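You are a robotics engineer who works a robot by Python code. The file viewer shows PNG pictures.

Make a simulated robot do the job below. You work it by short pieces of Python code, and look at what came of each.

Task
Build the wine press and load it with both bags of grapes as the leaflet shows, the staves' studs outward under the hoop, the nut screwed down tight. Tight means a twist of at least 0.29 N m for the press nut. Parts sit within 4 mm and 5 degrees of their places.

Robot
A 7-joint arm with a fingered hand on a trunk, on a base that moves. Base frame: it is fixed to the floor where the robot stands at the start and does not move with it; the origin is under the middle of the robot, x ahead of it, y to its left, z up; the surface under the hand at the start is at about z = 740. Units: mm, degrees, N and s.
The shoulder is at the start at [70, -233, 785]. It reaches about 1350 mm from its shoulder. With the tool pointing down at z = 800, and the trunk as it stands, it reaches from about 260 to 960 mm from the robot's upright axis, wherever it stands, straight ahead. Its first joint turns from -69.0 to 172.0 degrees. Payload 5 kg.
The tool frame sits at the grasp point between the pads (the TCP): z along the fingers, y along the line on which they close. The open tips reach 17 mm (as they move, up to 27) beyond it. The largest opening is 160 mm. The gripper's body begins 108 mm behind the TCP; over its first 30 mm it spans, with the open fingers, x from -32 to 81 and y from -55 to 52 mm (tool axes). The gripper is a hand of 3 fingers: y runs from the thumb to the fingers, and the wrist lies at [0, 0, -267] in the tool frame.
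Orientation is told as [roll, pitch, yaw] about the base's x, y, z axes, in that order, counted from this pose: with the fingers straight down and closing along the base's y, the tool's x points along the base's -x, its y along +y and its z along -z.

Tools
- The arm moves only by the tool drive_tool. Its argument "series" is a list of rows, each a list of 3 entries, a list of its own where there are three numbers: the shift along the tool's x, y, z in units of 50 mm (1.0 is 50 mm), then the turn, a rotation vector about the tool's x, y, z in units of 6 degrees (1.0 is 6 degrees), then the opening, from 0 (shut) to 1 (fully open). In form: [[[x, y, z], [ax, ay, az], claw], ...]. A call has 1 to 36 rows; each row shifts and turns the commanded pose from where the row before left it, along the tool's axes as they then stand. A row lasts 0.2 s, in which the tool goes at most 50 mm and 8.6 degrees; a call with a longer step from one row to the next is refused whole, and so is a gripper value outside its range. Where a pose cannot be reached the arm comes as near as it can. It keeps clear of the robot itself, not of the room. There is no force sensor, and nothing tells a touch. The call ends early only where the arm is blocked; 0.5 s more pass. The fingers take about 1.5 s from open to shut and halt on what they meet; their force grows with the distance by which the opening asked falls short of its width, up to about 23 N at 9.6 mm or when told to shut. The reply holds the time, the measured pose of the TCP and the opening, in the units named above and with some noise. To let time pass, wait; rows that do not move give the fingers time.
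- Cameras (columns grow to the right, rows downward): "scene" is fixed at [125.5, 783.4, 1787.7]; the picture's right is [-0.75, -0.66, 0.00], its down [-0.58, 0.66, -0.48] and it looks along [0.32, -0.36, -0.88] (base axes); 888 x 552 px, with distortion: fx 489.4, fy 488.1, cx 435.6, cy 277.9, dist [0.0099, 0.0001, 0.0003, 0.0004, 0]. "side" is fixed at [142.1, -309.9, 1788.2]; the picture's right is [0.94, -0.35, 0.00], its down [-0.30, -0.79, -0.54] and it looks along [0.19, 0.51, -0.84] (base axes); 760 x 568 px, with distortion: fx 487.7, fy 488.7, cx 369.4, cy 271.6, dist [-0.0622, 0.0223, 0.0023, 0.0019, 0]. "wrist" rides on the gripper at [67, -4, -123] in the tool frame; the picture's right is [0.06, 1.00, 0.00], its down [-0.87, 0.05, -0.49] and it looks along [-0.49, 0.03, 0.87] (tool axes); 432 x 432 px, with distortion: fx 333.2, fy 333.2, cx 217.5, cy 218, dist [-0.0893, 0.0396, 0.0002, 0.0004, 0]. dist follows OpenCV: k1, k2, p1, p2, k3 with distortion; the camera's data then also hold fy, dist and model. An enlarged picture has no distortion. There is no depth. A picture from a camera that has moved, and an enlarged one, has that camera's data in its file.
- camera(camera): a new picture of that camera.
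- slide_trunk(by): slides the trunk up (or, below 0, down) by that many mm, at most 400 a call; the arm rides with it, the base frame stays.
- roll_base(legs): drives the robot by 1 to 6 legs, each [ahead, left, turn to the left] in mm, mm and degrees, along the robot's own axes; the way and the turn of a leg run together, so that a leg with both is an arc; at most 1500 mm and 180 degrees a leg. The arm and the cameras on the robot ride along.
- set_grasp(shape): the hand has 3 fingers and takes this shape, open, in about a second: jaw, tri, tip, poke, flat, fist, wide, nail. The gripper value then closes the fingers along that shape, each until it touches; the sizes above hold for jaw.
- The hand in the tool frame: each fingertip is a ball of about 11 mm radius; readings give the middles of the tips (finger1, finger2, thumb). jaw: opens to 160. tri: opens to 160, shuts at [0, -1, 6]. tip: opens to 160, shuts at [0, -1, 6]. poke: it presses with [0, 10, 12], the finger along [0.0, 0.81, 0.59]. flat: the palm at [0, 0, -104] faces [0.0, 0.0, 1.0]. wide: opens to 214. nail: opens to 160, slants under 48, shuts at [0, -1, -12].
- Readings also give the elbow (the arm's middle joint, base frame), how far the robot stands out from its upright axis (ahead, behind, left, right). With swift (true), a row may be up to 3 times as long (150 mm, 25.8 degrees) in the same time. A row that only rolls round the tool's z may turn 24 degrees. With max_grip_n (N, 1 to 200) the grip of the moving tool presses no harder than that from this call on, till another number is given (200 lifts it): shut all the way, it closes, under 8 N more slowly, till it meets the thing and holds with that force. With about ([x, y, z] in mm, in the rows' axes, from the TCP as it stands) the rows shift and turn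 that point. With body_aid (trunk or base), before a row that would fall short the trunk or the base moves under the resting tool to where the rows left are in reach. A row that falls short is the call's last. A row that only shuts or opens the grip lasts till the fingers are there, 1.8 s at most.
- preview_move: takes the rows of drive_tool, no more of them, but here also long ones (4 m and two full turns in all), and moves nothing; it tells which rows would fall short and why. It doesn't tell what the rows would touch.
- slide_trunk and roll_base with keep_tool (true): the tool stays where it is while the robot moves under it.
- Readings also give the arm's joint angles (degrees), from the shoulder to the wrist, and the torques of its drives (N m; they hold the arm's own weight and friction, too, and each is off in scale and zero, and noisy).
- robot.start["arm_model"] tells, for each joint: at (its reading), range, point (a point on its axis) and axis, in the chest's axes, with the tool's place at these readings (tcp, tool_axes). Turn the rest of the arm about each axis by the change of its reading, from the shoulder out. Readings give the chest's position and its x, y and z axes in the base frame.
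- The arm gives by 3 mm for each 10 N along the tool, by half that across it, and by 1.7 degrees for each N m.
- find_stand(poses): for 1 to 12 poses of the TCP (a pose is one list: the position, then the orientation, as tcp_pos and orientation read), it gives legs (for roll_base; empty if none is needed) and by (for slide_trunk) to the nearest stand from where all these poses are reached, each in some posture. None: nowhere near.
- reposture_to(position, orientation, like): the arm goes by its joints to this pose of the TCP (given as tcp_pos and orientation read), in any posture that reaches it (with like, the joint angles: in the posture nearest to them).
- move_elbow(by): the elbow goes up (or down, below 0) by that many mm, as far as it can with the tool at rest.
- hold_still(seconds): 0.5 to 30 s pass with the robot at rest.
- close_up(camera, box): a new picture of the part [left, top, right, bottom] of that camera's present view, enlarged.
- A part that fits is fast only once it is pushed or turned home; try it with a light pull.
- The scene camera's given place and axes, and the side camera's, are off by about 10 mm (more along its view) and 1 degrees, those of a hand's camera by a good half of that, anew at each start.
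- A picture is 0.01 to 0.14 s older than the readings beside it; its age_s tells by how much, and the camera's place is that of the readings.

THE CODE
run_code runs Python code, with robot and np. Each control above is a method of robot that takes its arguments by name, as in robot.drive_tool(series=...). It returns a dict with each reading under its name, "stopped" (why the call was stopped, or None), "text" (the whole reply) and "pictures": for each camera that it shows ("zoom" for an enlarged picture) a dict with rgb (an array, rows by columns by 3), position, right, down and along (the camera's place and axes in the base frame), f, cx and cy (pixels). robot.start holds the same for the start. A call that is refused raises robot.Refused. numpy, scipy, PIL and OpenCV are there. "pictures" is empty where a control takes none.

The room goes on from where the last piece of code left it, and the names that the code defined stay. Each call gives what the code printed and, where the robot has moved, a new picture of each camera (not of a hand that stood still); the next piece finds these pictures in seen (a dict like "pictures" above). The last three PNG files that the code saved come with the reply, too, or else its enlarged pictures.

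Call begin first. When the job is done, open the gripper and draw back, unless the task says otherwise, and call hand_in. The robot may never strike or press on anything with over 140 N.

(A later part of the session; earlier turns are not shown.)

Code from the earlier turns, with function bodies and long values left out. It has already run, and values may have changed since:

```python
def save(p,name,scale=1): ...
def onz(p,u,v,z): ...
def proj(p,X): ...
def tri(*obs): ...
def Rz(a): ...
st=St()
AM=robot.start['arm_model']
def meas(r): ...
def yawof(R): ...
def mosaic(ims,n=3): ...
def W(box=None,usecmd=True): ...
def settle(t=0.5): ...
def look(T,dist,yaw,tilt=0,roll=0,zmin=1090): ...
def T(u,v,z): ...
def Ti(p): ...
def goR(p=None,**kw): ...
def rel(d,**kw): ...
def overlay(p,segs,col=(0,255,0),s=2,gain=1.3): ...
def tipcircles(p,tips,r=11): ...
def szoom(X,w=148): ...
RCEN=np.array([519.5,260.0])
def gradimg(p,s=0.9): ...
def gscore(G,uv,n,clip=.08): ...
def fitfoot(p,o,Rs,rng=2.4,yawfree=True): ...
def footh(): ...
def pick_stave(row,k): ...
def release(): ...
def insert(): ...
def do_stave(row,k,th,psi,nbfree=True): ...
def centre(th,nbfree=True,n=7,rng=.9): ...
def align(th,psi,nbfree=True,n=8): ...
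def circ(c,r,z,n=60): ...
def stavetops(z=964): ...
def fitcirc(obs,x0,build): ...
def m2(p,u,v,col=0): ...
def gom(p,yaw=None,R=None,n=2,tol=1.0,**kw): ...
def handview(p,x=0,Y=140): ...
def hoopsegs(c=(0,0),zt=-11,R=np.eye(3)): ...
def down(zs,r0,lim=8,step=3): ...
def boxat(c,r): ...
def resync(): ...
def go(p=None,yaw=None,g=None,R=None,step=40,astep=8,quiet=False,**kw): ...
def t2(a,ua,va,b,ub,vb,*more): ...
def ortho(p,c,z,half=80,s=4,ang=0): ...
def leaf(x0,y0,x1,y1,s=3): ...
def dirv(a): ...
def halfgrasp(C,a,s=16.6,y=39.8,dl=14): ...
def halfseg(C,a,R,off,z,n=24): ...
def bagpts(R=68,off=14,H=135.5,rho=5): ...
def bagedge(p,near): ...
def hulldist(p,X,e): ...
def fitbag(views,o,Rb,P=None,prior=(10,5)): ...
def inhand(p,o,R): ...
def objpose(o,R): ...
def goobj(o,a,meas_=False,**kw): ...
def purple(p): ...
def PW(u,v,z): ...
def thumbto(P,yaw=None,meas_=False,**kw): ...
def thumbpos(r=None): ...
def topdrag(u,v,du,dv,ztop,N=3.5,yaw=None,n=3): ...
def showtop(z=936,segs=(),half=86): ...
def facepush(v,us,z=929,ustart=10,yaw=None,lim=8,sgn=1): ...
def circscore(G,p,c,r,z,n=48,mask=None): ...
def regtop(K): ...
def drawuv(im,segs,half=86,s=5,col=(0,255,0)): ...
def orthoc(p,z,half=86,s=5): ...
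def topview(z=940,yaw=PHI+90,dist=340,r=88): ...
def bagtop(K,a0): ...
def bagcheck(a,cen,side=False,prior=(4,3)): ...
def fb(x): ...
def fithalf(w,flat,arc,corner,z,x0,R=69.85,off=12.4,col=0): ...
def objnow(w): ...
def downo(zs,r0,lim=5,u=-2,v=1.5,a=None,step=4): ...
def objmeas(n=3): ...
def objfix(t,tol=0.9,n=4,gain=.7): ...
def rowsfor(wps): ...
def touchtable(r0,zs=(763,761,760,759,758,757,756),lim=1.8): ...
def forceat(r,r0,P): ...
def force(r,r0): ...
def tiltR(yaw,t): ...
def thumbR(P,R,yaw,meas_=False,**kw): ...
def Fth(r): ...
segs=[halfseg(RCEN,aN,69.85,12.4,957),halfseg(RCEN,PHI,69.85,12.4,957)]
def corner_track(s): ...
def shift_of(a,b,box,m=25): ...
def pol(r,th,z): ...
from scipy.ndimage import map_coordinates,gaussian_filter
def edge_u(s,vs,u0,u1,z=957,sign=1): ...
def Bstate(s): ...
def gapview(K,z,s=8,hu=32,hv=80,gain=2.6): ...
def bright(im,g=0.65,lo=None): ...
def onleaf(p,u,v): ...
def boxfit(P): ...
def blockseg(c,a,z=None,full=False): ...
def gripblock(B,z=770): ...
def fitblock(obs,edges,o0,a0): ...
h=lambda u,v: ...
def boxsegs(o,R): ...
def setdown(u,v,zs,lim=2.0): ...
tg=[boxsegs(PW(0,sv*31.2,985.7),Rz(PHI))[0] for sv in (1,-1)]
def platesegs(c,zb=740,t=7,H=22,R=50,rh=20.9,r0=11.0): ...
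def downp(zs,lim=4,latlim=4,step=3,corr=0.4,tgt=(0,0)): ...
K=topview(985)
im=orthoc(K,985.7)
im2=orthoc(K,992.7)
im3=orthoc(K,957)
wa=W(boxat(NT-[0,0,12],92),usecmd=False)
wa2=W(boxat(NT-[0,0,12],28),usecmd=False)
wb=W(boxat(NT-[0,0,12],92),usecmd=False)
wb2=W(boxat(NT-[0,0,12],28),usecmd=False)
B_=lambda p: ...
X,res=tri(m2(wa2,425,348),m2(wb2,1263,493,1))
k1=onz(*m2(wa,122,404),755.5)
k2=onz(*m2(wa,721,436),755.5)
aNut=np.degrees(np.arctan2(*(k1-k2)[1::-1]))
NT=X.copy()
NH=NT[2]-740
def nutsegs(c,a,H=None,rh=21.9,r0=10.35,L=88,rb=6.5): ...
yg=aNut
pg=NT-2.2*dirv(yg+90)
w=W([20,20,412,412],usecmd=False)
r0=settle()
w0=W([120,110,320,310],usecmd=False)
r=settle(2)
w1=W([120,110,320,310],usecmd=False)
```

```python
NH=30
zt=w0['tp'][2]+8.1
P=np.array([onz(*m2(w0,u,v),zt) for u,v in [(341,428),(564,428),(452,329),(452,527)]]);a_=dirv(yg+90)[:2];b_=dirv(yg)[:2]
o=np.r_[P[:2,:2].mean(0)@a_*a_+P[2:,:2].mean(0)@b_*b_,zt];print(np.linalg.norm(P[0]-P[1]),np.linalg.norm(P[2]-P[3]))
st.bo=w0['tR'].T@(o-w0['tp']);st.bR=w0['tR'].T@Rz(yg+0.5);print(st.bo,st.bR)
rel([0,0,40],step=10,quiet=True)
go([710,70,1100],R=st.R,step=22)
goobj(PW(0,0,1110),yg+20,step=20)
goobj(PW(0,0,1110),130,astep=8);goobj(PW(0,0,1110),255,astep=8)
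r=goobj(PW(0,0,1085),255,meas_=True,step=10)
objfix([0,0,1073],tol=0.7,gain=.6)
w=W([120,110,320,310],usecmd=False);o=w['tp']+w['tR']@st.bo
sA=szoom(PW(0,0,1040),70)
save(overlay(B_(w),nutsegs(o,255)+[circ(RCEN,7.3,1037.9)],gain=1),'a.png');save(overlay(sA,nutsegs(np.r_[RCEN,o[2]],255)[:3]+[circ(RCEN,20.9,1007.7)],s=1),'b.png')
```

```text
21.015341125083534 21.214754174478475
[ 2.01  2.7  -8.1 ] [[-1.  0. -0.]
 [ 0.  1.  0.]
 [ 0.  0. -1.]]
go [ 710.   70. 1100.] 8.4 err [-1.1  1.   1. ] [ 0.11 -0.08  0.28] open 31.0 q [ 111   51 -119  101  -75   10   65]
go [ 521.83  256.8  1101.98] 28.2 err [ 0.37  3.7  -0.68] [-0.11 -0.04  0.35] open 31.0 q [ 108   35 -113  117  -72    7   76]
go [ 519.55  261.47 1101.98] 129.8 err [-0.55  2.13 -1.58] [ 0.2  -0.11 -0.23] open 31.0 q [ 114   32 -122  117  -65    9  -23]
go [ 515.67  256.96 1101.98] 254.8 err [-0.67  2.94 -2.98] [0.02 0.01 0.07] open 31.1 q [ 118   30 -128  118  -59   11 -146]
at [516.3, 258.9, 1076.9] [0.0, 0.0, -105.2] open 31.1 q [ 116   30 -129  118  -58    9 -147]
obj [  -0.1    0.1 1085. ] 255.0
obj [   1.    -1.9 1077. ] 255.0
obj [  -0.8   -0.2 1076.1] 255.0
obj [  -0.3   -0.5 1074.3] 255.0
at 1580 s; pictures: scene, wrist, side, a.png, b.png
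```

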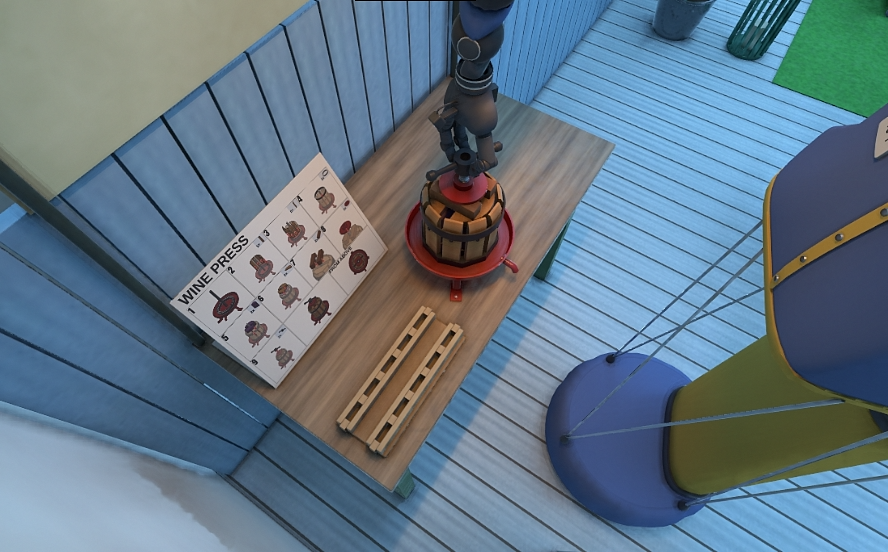

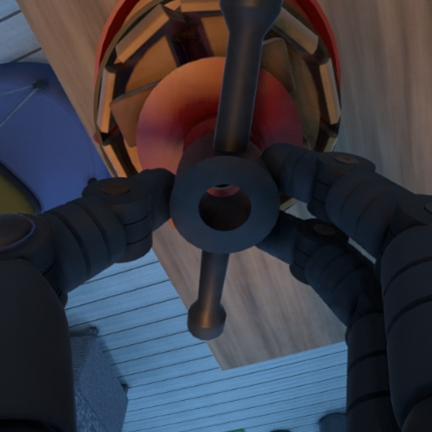

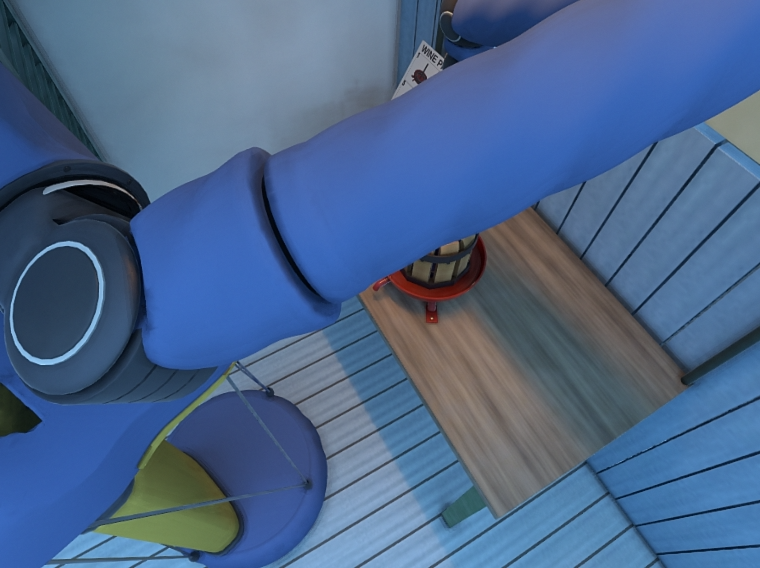

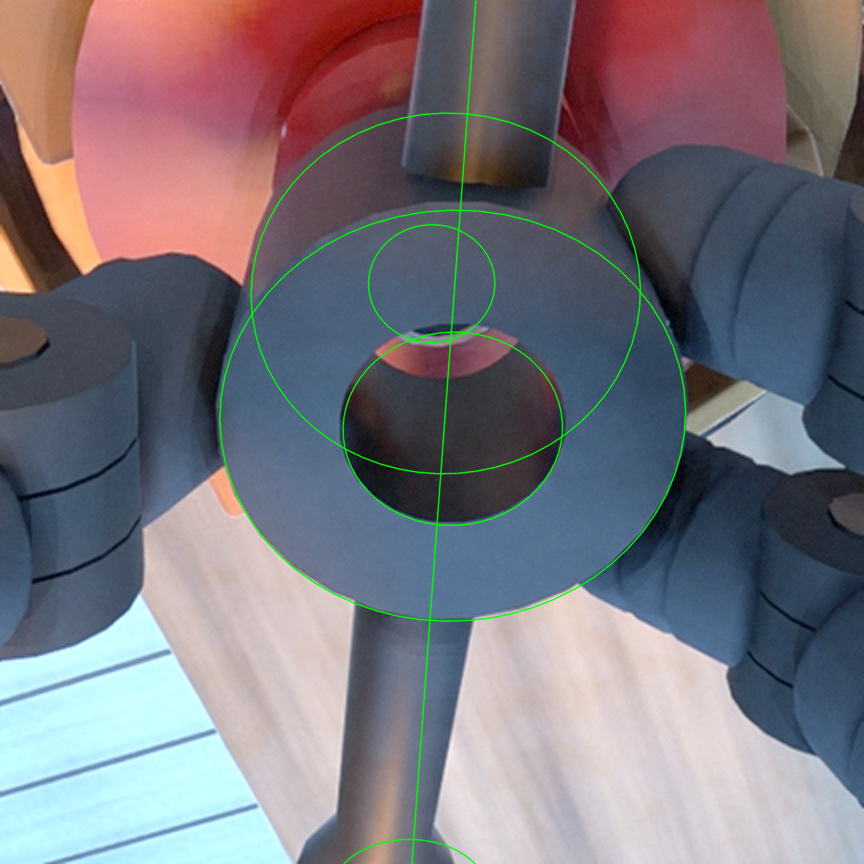

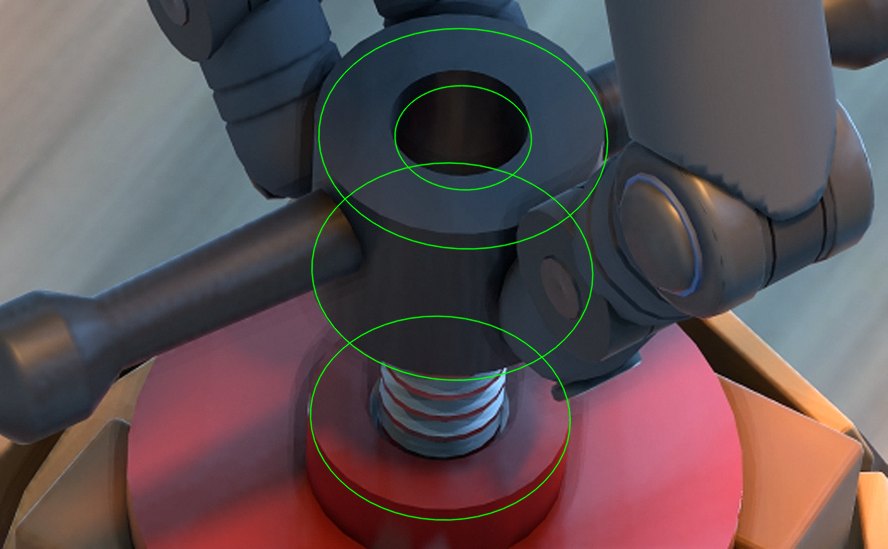

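```python
st.bo=st.bo+[0.5,0,0]
rN=settle();print(objmeas())
def nutz(r): p_,R_=meas(r);return np.round(Ti(p_+R_@st.bo-[*RCEN,0]),1)
for i in range(14):
    rel([0,0,-1.3],quiet=True);r=settle();F=Ti(force(r,rN));print(nutz(r),np.round(F,1),r['opening'],r['joint torques'][6])
    if F[2]>5 or np.hypot(*F[:2])>5: break
w=W([120,110,320,310],usecmd=False);o=w['tp']+w['tR']@st.bo
sA=szoom(PW(0,0,1040),70)
save(overlay(B_(w),nutsegs(o,255)+[circ(RCEN,7.3,1037.9)],gain=1),'a.png');save(overlay(sA,[],s=1),'b.png')
```

```text
(array([   1.29,    0.54, 1072.3 ]), np.float64(254.96861905757143))
[   0.6    0.2 1071.2] [-0.   0.4 -0.8] 31.0 0.17
[   0.8    0.1 1069. ] [ 0.2  0.2 -0.6] 30.7 0.17
[   1.1    2.5 1068.4] [ 0.2  0.1 -0.8] 30.7 0.24
[  -0.6    1.5 1066.9] [ 0.1  0.7 -0.8] 30.7 0.19
[   0.7    2.1 1064.2] [ 0.5  0.9 -1.1] 30.7 0.16
[   0.2    2.8 1064.8] [-1.2 -1.4 -0.8] 30.6 0.21
[   0.2    2.9 1064.8] [-1.  -1.1 -1.6] 30.6 0.17
[  -0.2    2.3 1062.1] [-1.2 -4.5 -1.6] 30.6 0.14
[  -0.2    2.3 1062. ] [-1.4 -3.5  0.1] 30.6 0.18
[  -0.3    2.2 1061.9] [ 0.  -2.2  2.4] 30.6 0.17
[  -0.3    2.2 1061.7] [ 0.1 -2.4  5.5] 30.6 0.19
at 1592 s; pictures: scene, wrist, side, a.png, b.png
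```

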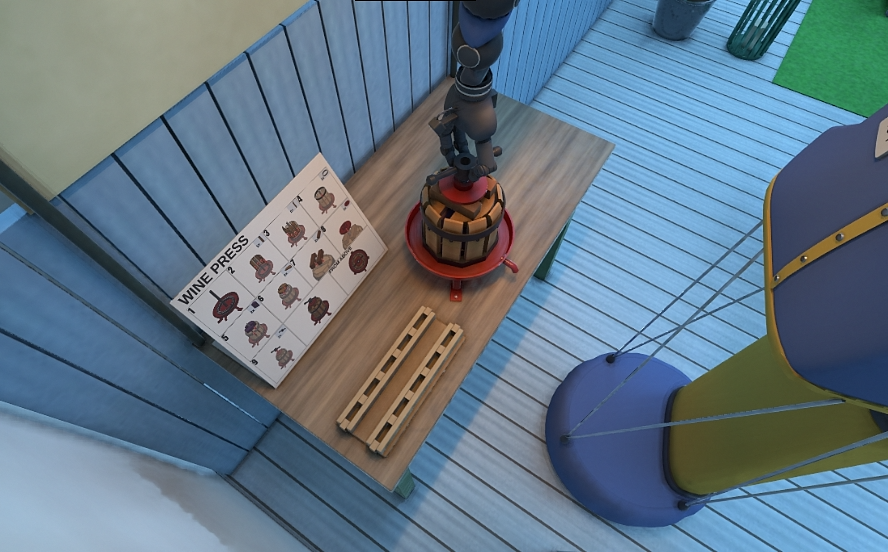

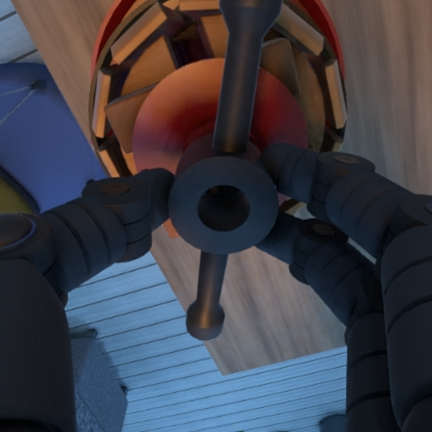

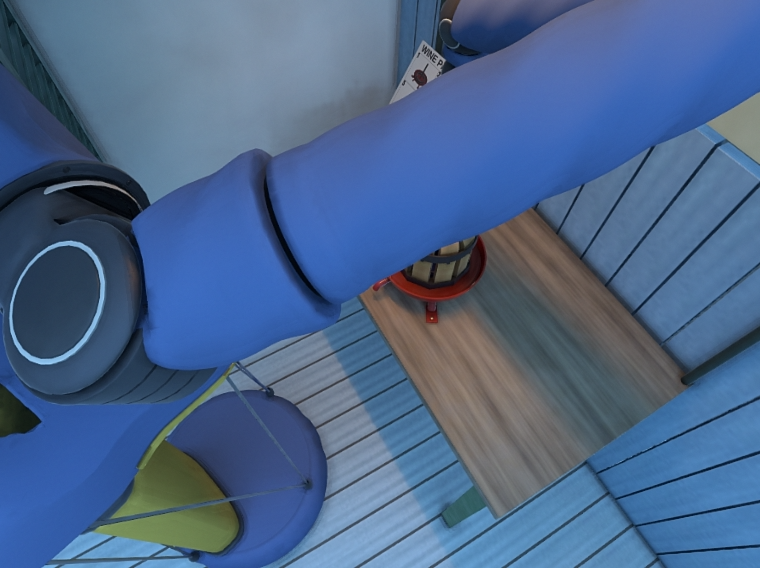

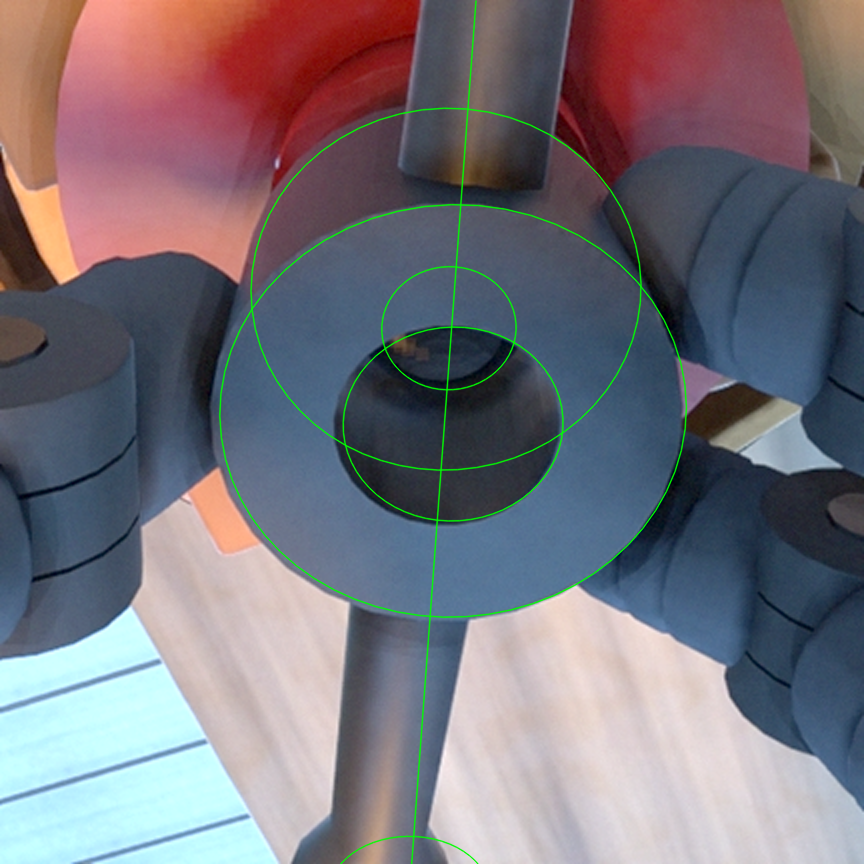

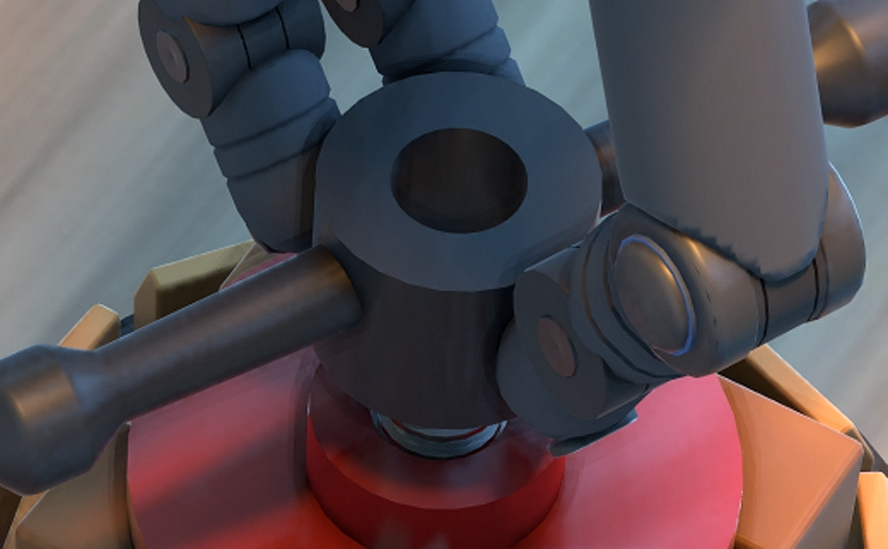

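```python
print([j['range'] for j in AM['joints']] if 'joints' in AM else AM.keys())
def turn(dy,dz=0,dxy=(0,0),astep=8):
    C=st.p+st.R@st.bo+T(dxy[0],dxy[1],dz);Rn=Rz(dy)@st.R
    go(C-Rn@st.bo,st.yaw+dy,R=Rn,quiet=True,astep=astep);return settle()
rel(T(0,-0.8,0),quiet=True);r=settle();F=Ti(force(r,rN));print(nutz(r),F)
for i in range(6):
    dz=np.clip((F[2]-5)*0.25,-0.9,0.6)-0.25;dxy=np.clip(F[:2]*0.1,-.5,.5)
    r=turn(-20,dz,dxy,astep=5);F=Ti(force(r,rN));print(round(st.yaw),nutz(r),np.round(F,1),r['opening'],r['joint torques'][6],np.round(r['joint angles']).astype(int))
    if np.abs(F).max()>14: break
w=W([120,110,320,310],usecmd=False);o=w['tp']+w['tR']@st.bo
sA=szoom(PW(0,0,1040),70)
save(overlay(B_(w),nutsegs(o,st.yaw)+[circ(RCEN,7.3,1037.9)],gain=1),'a.png');save(overlay(sA,[],s=1),'b.png')
```

```text
dict_keys(['at', 'range', 'point', 'axis', 'slides', 'tcp', 'tool_axes'])
[  -0.3    2.2 1061.7] [ 0.02 -2.82  5.9 ]
235 [   0.8    0.3 1060.5] [ 3.6 -1.8  4.4] 30.8 0.28 [ 111   31 -125  117  -62    6 -128]
215 [   0.4   -0.7 1060.6] [-0.9  0.9  4.7] 30.9 0.24 [ 110   32 -123  116  -63    6 -109]
195 [   0.6    0.5 1060.5] [-0.3  0.8  4.1] 31.0 0.19 [ 109   32 -121  116  -65    5  -89]
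175 [  -0.7   -1.1 1058.4] [-0.1  0.5  4.8] 31.0 0.24 [ 107   33 -119  116  -66    5  -69]
155 [   1.1    0.  1060.1] [0.7 0.3 3.2] 31.0 0.25 [ 106   33 -118  116  -68    4  -50]
135 [  -1.     0.1 1058.5] [-0.   1.   3.6] 31.1 0.22 [ 105   34 -116  115  -69    4  -30]
at 1603 s; pictures: scene, wrist, side, a.png, b.png
```

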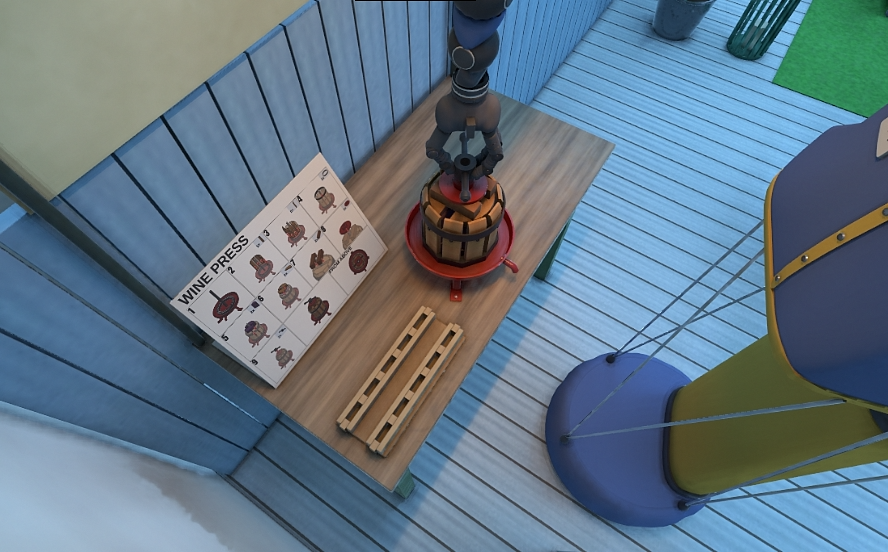

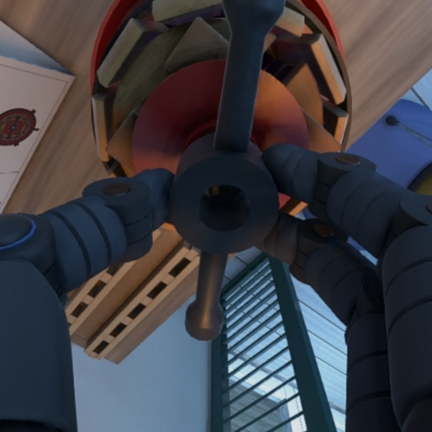

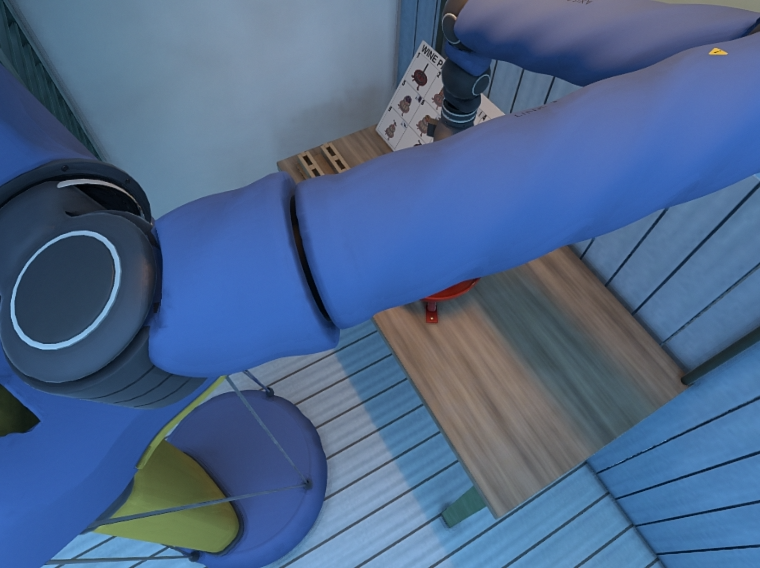

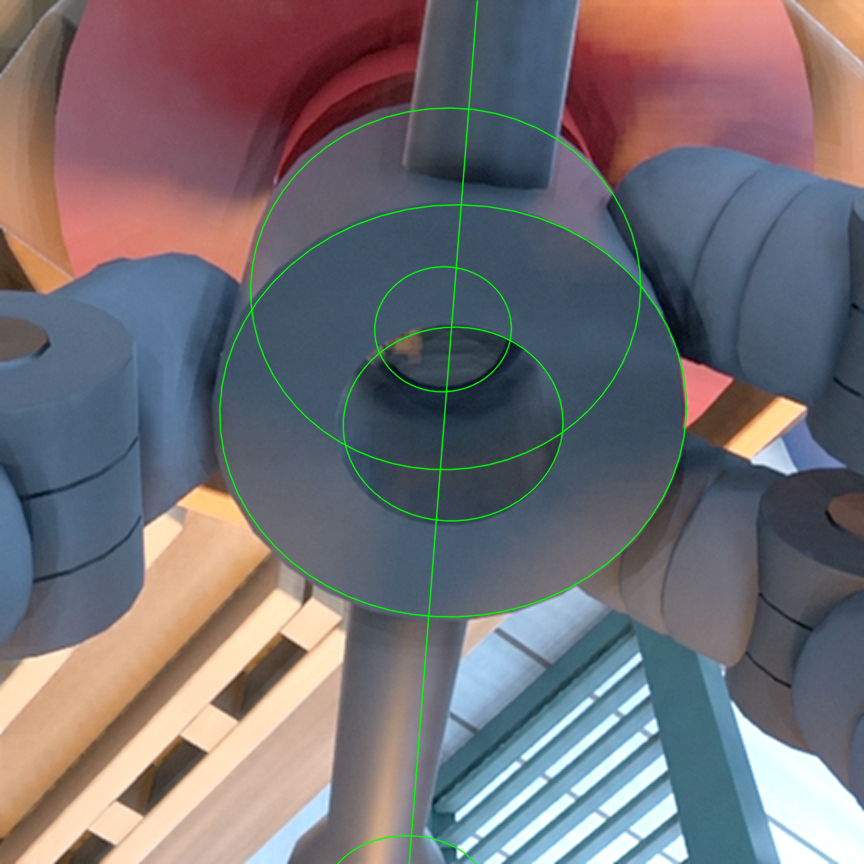

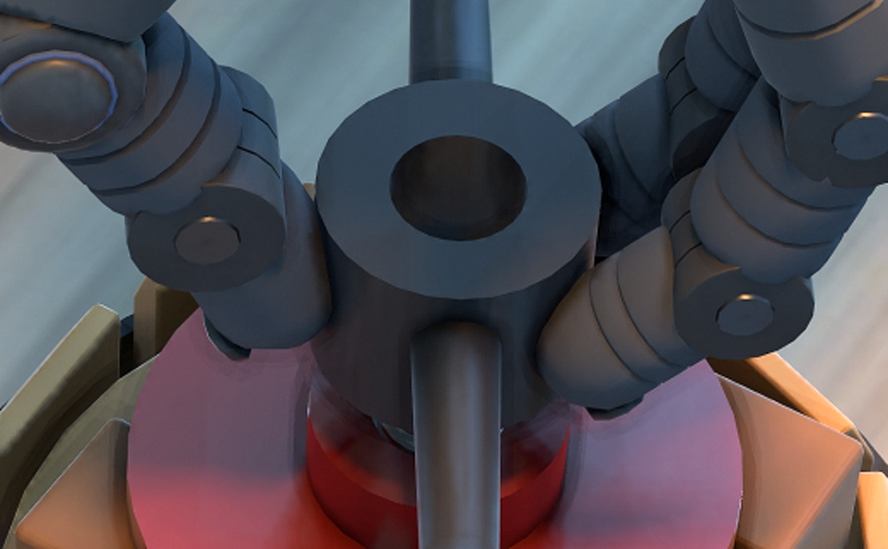

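```python
def stroke(n,step=-20,Ft=4.0,pitch=5.0,tlim=0.2):
    r=settle();F=Ti(force(r,rN));
    for i in range(n):
        if r['joint angles'][6]-step>169: break
        dz=np.clip((F[2]-Ft)*0.2,-0.8,0.6)+pitch*step/360;dxy=np.clip(F[:2]*0.1,-.5,.5)
        r=turn(step,dz,dxy,astep=6);F=Ti(force(r,rN));t7=r['joint torques'][6];print(round(st.yaw),nutz(r),np.round(F,1),r['opening'],t7,round(r['joint angles'][6]))
        if np.abs(F).max()>14 or t7>0.22+tlim: print('stop');break
stroke(10)
sB=szoom(PW(0,0,1040),70)
z0=nutz(st.last)
for k in range(3):
    rel([0,0,1.2],quiet=True);r=settle();print('pull',nutz(r),np.round(Ti(force(r,rN)),1))
sC=szoom(PW(0,0,1040),70)
rel([0,0,-3.2],quiet=True);r=settle();print(nutz(r),np.round(Ti(force(r,rN)),1))
save(mosaic([sB,sC],2),'a.png')
```

```text
115 [  -0.3    1.6 1058.7] [1.4 2.7 5.2] 31.6 0.24 -10
95 [  -0.3    0.7 1057.7] [0.2 1.3 2.7] 31.6 0.25 9
75 [  -0.4    2.  1057.8] [1.7 0.5 2.7] 31.6 0.25 29
55 [  -0.1    1.3 1056.8] [-0.7  1.6  3.2] 32.0 0.28 49
35 [   0.6    1.4 1057.9] [ 0.4 -0.1  2.4] 32.1 0.18 68
15 [  -0.4    0.8 1056.2] [0.6 0.5 2.1] 32.1 0.26 88
-5 [  -0.4    0.5 1056.7] [0.3 1.  6. ] 32.3 0.26 109
-25 [   1.2    1.2 1056.2] [-0.2  1.2  5.7] 31.4 0.25 129
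-45 [   0.6    1.7 1055.8] [ 1.3 -3.4  3.3] 31.4 0.25 149
pull [   0.5    1.7 1055.9] [ 2.  -3.   1.2]
pull [   0.5    1.6 1056.1] [ 2.5 -2.2 -1.6]
pull [   0.3    1.5 1056.1] [ 4.8 -1.  -2.2]
[   0.5    1.6 1055.8] [ 2.2 -2.6  2.6]
at 1621 s; pictures: scene, wrist, side, a.png
```

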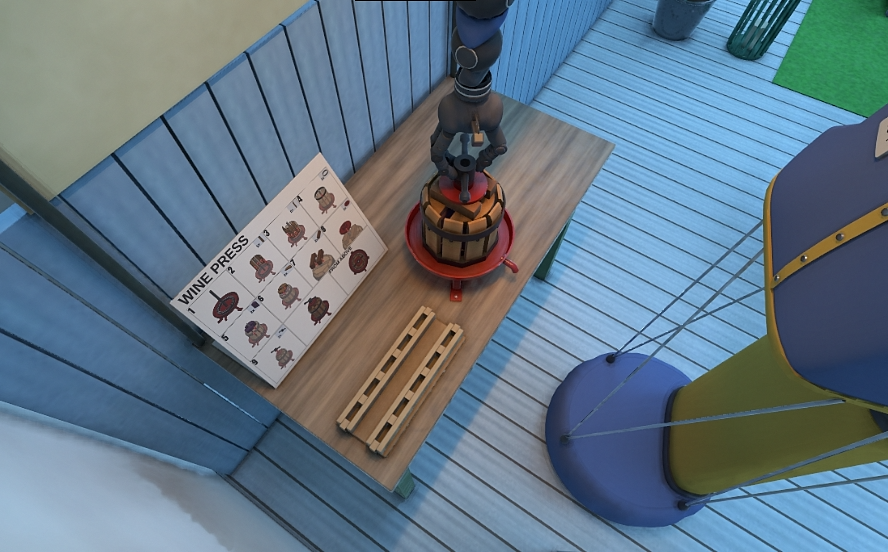

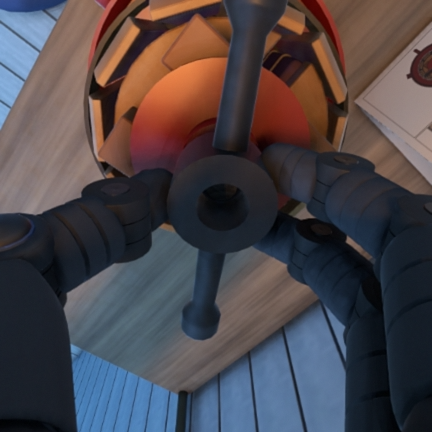

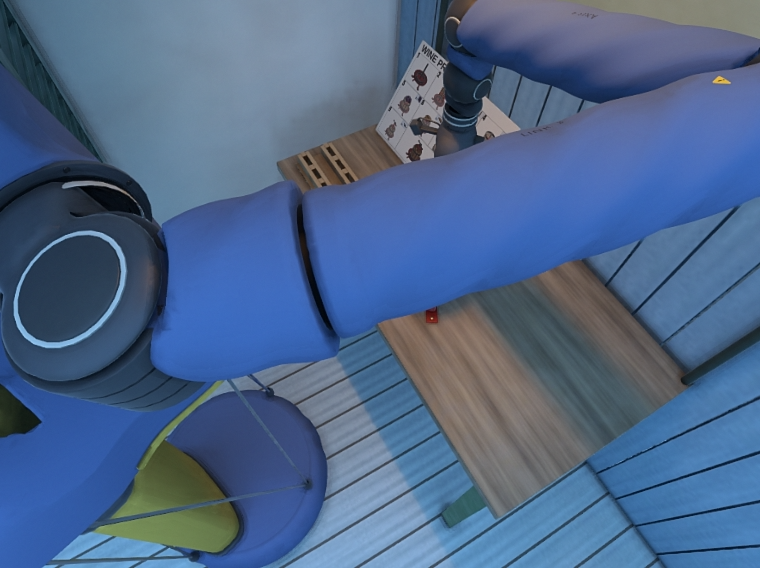

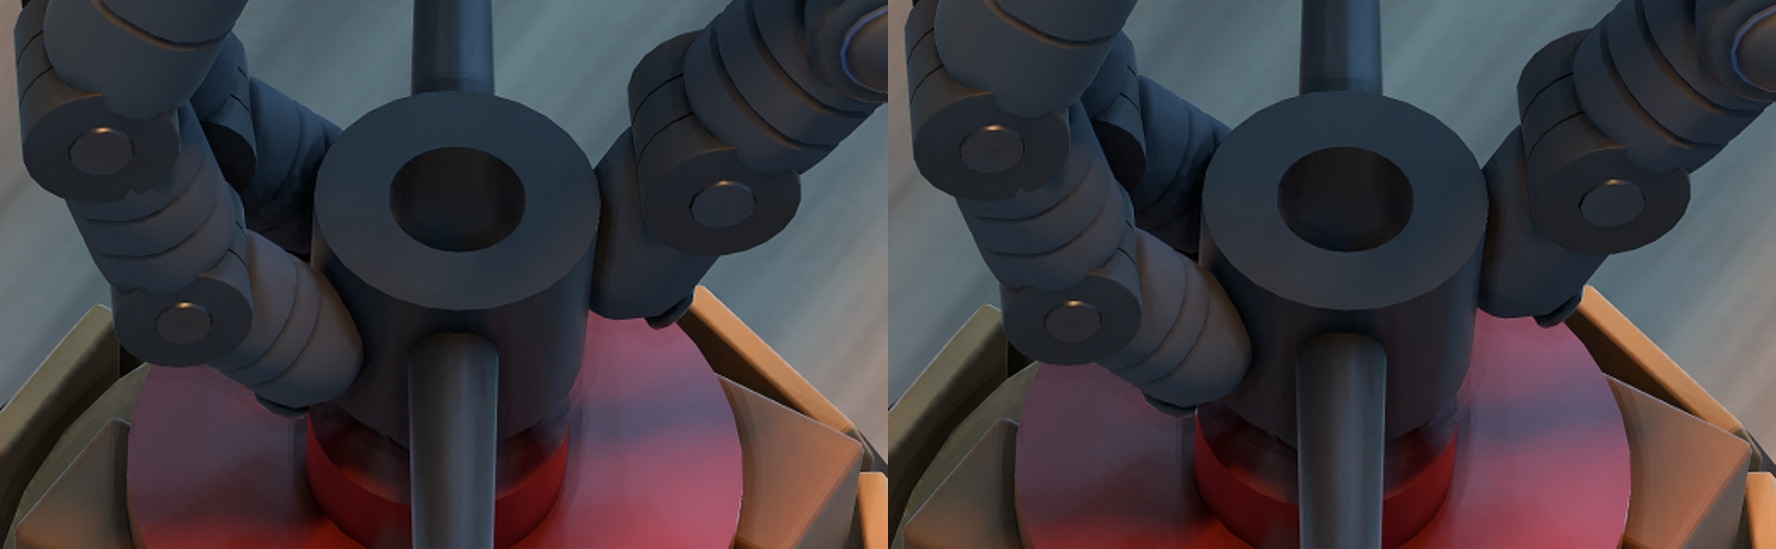

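```python
def nutz_scene():
    s=szoom(PW(0,0,1040),70);G=gradimg(s)
    best=max((circscore(G,s,RCEN+dirv(49)[:2]*d,22,z)+circscore(G,s,RCEN+dirv(49)[:2]*d,10.5,z),z,d) for z in np.arange(1034,1068,.25) for d in np.arange(-2,2.1,.5))
    return best[1],s
def regrip(dy=180,lift=30):
    goR(g=0.42,quiet=True);rel([0,0,lift],step=10,quiet=True)
    C=st.p+st.R@st.bo;Rn=Rz(dy)@st.R;go(C-Rn@st.bo,st.yaw+dy,R=Rn,quiet=True,astep=8.5)
    rel([0,0,-lift+6],step=10,quiet=True);P,a=objmeas(2)
    rel(T(-P[0]*.8,(0.7-P[1])*.8,st.nz-P[2]),step=3,quiet=True);r=settle();print(' open at',nutz(r))
    st.rfree=r
    for g in [0.3,0.22,0.05]: goR(g=g,quiet=True)
    r=settle();print(' closed',r['opening'],r['fingertips'],np.round(Ti(force(r,st.rfree)),1))
def stroke2(total,step=-30,pitch=5.5,tlim=0.45):
    r=st.last;F=Ti(force(r,st.rfree))
    for i in range(int(round(total/abs(step)))):
        dz=np.clip(F[2]*0.15,-0.6,0.6)+pitch*step/360;dxy=np.clip(F[:2]*0.1,-.5,.5)
        r=turn(step,dz,dxy,astep=6);F=Ti(force(r,st.rfree));t7=r['joint torques'][6];print(' ',round(st.yaw),nutz(r),np.round(F,1),r['opening'],t7,round(r['joint angles'][6]))
        st.nz+=pitch*step/360
        if np.abs(F).max()>14 or t7>tlim: print('stop');return False
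    return True
st.nz=1056.0
z_,s_=nutz_scene();print('scene z',z_)
for k in range(2):
    regrip();ok=stroke2(180);z_,s_=nutz_scene();print('scene z',z_,st.nz)
    if not ok: break
save(s_,'a.png')
```

```text
scene z 1059.0
 open at [   0.9    1.7 1055.7]
 closed 33.6 [[15.2, 28.3, 6.4], [-15.1, 25.3, 5.6], [0.2, -26.2, 3.7]] [-2.5 -1.5 -0.6]
  105 [  -1.1    1.9 1057.1] [-4.1  1.6 -2.1] 32.8 0.17 1
  75 [   0.4    0.9 1056. ] [-0.3  1.4 -2.9] 32.7 0.18 30
  45 [  -0.7    0.8 1054.4] [-2.3  0.2 -0.7] 32.2 0.24 60
  15 [   1.     1.4 1055.6] [ 1.1  2.1 -0.9] 32.5 0.24 89
  -15 [   0.9    0.5 1054.6] [ 3.3 -0.9  0.6] 32.2 0.18 119
  -45 [   1.     1.2 1054.1] [ 1.  -3.1 -0.9] 32.2 0.24 149
scene z 1056.5 1053.2500000000005
 open at [   0.6    0.8 1051.6]
 closed 34.1 [[14.9, 27.8, 6.3], [-15.4, 24.8, 4.9], [-0.8, -26.8, 4.3]] [-0.5  0.8 -1.4]
  105 [   1.3    0.1 1053.4] [-0.9 -2.7 -2.7] 33.6 0.24 1
  75 [   0.4   -0.2 1052.8] [ 2.9 -1.2 -1.3] 33.6 0.17 30
  45 [  -0.4    0.4 1050.8] [ 0.7  2.5 -4.2] 33.4 0.17 60
  15 [   0.2    0.4 1050.8] [-1.  -0.7 -1.8] 33.4 0.23 89
  -15 [  -1.     1.4 1050.4] [-0.2  3.  -1. ] 32.4 0.21 119
  -45 [  -0.1    1.4 1048.7] [1.2 2.6 0.9] 32.4 0.23 149
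scene z 1054.0 1050.500000000001
at 1672 s; pictures: scene, wrist, side, a.png
```

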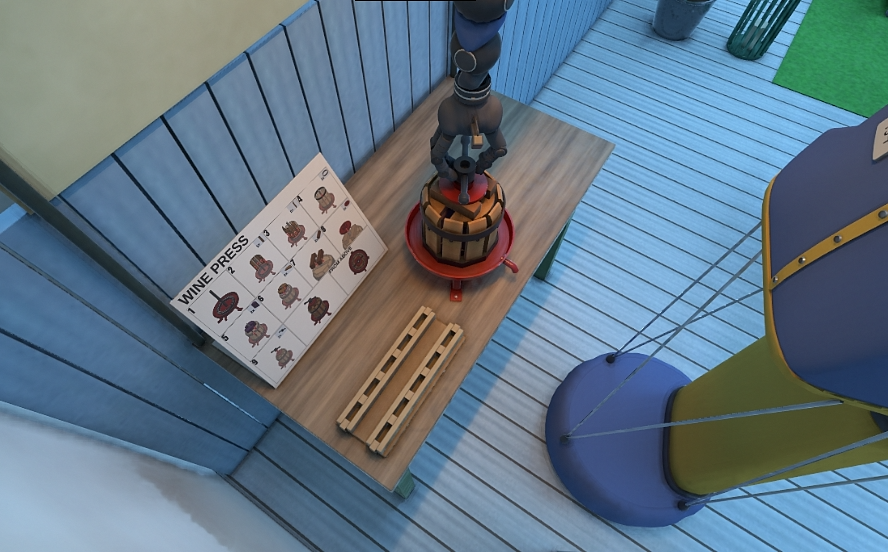

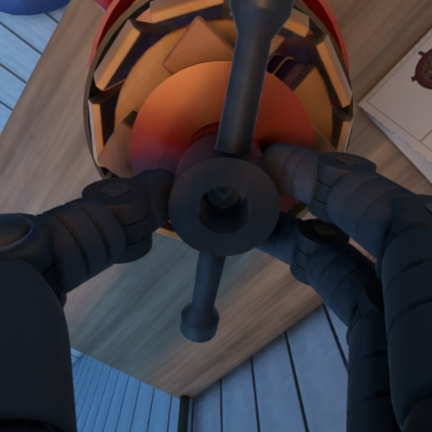

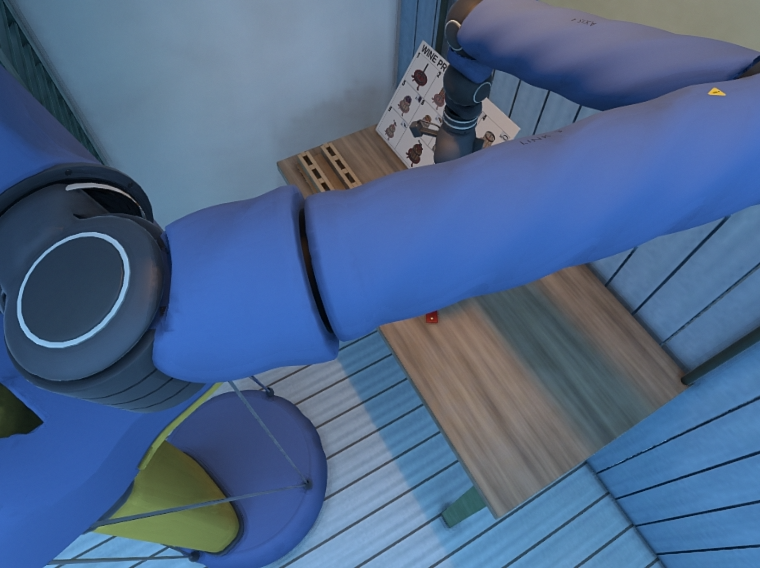

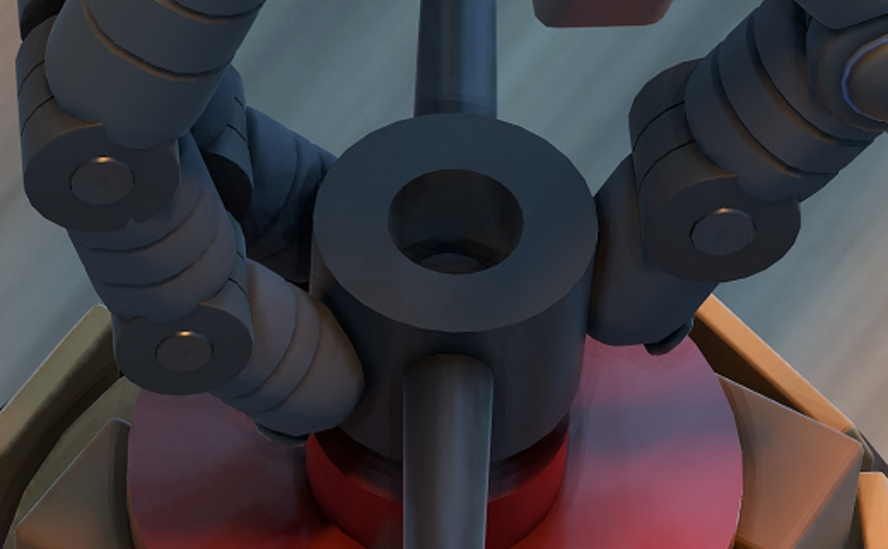

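```python
st.nz=1051.0
for k in range(4):
    regrip();ok=stroke2(180,pitch=5.0);z_,s_=nutz_scene();print('scene z',z_,st.nz)
    if not ok: break
save(bright(s_['rgb'],0.7),'a.png')
```

```text
open at [  -0.1    1.7 1050.8]
 closed 33.9 [[15.2, 27.7, 5.9], [-14.1, 24.4, 4.9], [0.4, -26.5, 3.4]] [-0.6  0.9 -0.7]
  105 [  -0.4    1.6 1049.7] [1.  0.7 0.8] 33.7 0.2 1
  75 [   0.8    1.  1049.1] [-4.2 -2.3 -0.1] 33.2 0.22 30
  45 [  -0.9    1.4 1050.1] [ 2.8 -2.7 -3.4] 33.5 0.26 60
  15 [   0.     2.1 1048.8] [ 2.3 -2.1 -0.8] 33.5 0.2 89
  -15 [   0.3    0.6 1048.4] [ 2.7 -2.6 -1.2] 33.5 0.21 119
  -45 [   1.1    0.2 1047.4] [-1.8 -0.4 -2.1] 33.5 0.23 149
scene z 1051.5 1048.4999999999995
 open at [   0.2    1.2 1047.6]
 closed 31.1 [[15.2, 27.5, 6.0], [-14.9, 23.9, 6.1], [-0.2, -25.4, 3.8]] [-1.1  1.2 -1.1]
  105 [  -0.6    2.  1047.4] [ 0.6  2.1 -3.3] 30.9 0.45 1
  75 [   0.1    1.5 1045.7] [-1.6  1.1 -0.6] 31.1 0.17 30
  45 [  -0.9    1.8 1046.2] [ 2.5  0.5 -1.1] 31.1 0.2 60
  15 [  -0.7    1.4 1045.7] [-0.1 -0.3 -0.9] 31.1 0.23 89
  -15 [   2.     0.3 1044.7] [ 0.6 -3.2 -3.6] 31.2 0.23 119
  -45 [   0.3   -0.1 1043.8] [-0.2 -3.9 -1. ] 31.2 0.2 149
scene z 1049.0 1045.999999999999
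 open at [  -0.2    0.9 1044.8]
 closed 30.6 [[14.2, 28.4, 5.8], [-15.0, 24.2, 6.0], [0.2, -25.8, 4.2]] [-0.9  0.8  0.3]
  105 [  -0.5    0.9 1045.5] [ 0.7  2.5 -2.4] 30.6 0.19 1
  75 [  -0.3    1.3 1044.6] [-1.9  0.7  0.2] 31.0 0.23 30
  45 [   0.1    1.4 1045. ] [ 2.2 -1.4  3.4] 30.9 0.23 60
  15 [   1.4    1.1 1042.9] [ 3.1 -0.3 -3.7] 30.9 0.21 89
  -15 [   1.     1.6 1043.6] [ 3.5 -2.4 -0.9] 30.9 0.19 119
  -45 [   0.8    0.3 1043.3] [-0.7 -0.6  0. ] 31.0 0.24 149
scene z 1046.5 1043.4999999999986
 open at [  -0.7    1.2 1044.7]
 closed 33.0 [[14.4, 27.8, 5.8], [-14.8, 24.5, 4.7], [-0.2, -26.0, 4.2]] [ 0.2  0.8 -0.3]
  105 [  -1.4    0.6 1044.8] [ 3.1  4.6 -2. ] 32.3 0.25 1
  75 [  -0.2    1.5 1042.6] [0.8 2.1 2.6] 32.0 0.25 30
  45 [  -0.6    0.6 1044.4] [ 0.9  1.4 -0.4] 32.3 0.23 60
  15 [   0.1    1.  1043. ] [ 3.4 -1.8 -0.3] 31.6 0.18 89
  -15 [  -0.2   -0.3 1043.2] [ 4.2  0.  -1.6] 31.8 0.24 119
  -45 [   0.6    0.5 1042.1] [ 1.2  1.8 -1.9] 31.9 0.27 149
scene z 1044.0 1040.9999999999982
at 1771 s; pictures: scene, wrist, side, a.png
```

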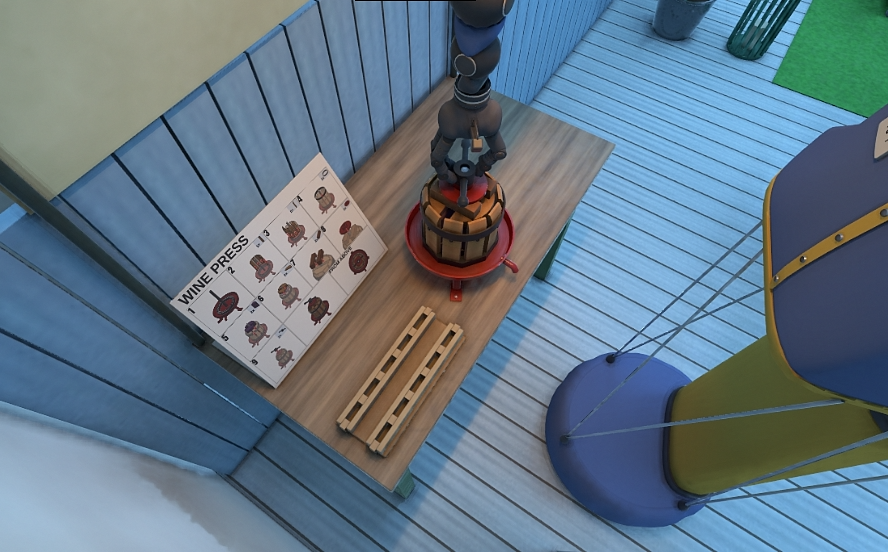

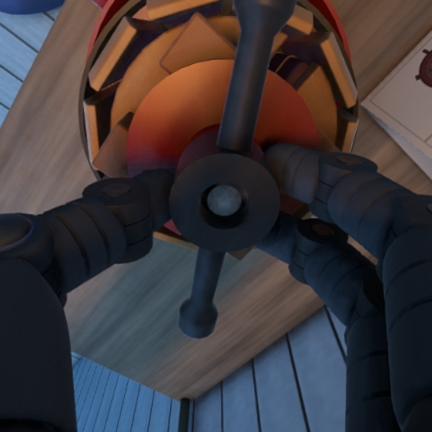

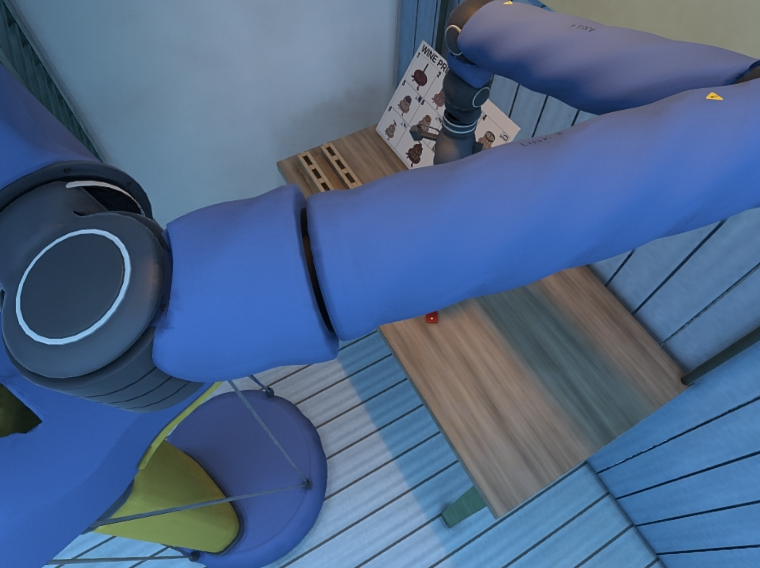

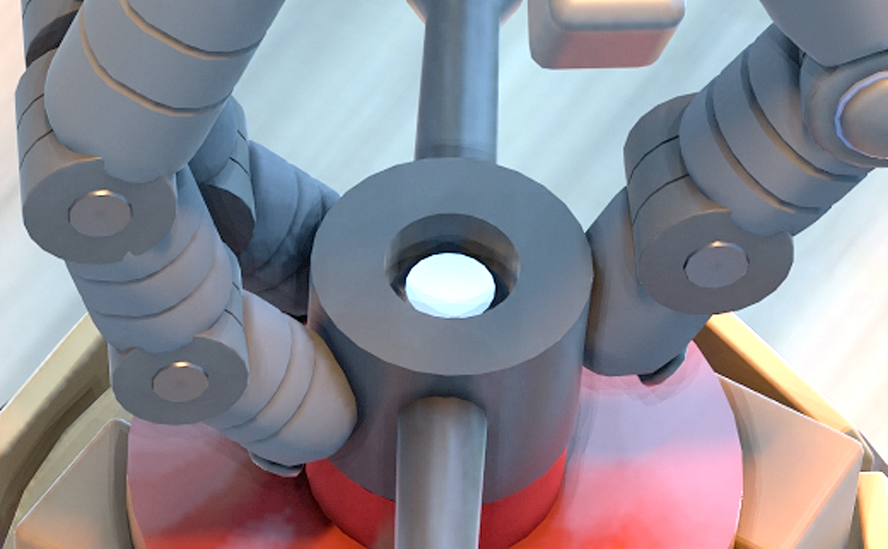

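```python
sref=szoom(PW(0,0,985),110)
def t7avg(n=3): return np.mean([rel([0,0,0],quiet=True)['joint torques'][6] for i in range(n)])
def handle_inhand():
    w=W([0,0,432,432],usecmd=False);g=gaussian_filter(np.log(w['rgb'].astype(float).sum(2)+20),1.0)
    o=w['tp']+w['tR']@st.bo;y0=yawof(w['tR']);best=None
    G=gradimg(w)
    for a in np.arange(-40,40.1,.5):
        d=dirv(y0+a);n=dirv(y0+a+90);sc=0
        for s_ in (1,-1):
            for e in (1,-1):
                X=np.array([o-[0,0,15]+s_*t*d+e*6.6*n for t in (np.arange(30,62,2) if s_<0 else np.arange(48,66,2))]);uv=proj(w,X);nn=proj(w,X+.3*n)-uv;nn/=np.linalg.norm(nn,axis=1)[:,None]
                sc+=gscore(G,uv,nn.T,.12)[0].mean()
        if best is None or sc>best[0]: best=(sc,a)
    return best[1],w
print(handle_inhand()[0])
def stroke3(n,step=-15,pitch=5.0,tlim=0.36):
    r=st.last;F=Ti(force(r,st.rfree))
    for i in range(n):
        if r['joint angles'][6]-step>168: return 'end'
        dz=np.clip(F[2]*0.15,-0.6,0.6)+pitch*step/360;dxy=np.clip(F[:2]*0.1,-.5,.5)
        r=turn(step,dz,dxy,astep=4);F=Ti(force(r,st.rfree));t7=r['joint torques'][6];a,w=handle_inhand();print(' ',round(st.yaw),nutz(r),np.round(F,1),r['opening'],'t7',t7,'slip',a,'yaw',r['orientation'][2])
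        st.nz+=pitch*step/360
        if np.abs(F).max()>14 or t7>tlim: return 'torque'
    return 'n'
regrip(177);print(handle_inhand()[0]);print(stroke3(12))
z_,s_=nutz_scene();print('scene z',z_,st.nz)
save(mosaic([sref,szoom(PW(0,0,985),110)],2),'a.png')
```

```text
-7.0
 open at [  -0.3    0.8 1042.1]
 closed 30.3 [[14.6, 26.5, 6.1], [-14.5, 22.8, 5.9], [0.3, -26.0, 4.7]] [-0.3  1.3 -0.8]
-4.0
  117 [  -0.9    1.3 1042.4] [-0.4  2.7 -0.2] 30.3 t7 0.21 slip -4.0 yaw 116.7
  102 [  -0.5    1.5 1041.2] [0.5 2.8 0. ] 30.3 t7 0.26 slip -4.0 yaw 101.7
  87 [   0.6    2.  1042.2] [0.3 0.5 2.6] 30.3 t7 0.21 slip -4.5 yaw 86.8
  72 [  -0.3    2.3 1041. ] [ 0.5  2.6 -0.8] 30.4 t7 0.24 slip -4.5 yaw 71.7
  57 [   0.1    1.4 1041.2] [-2.  -0.5  0.5] 30.4 t7 0.46 slip -3.5 yaw 56.8
torque
scene z 1043.0 1039.958333333332
at 1792 s; pictures: scene, wrist, side, a.png
```

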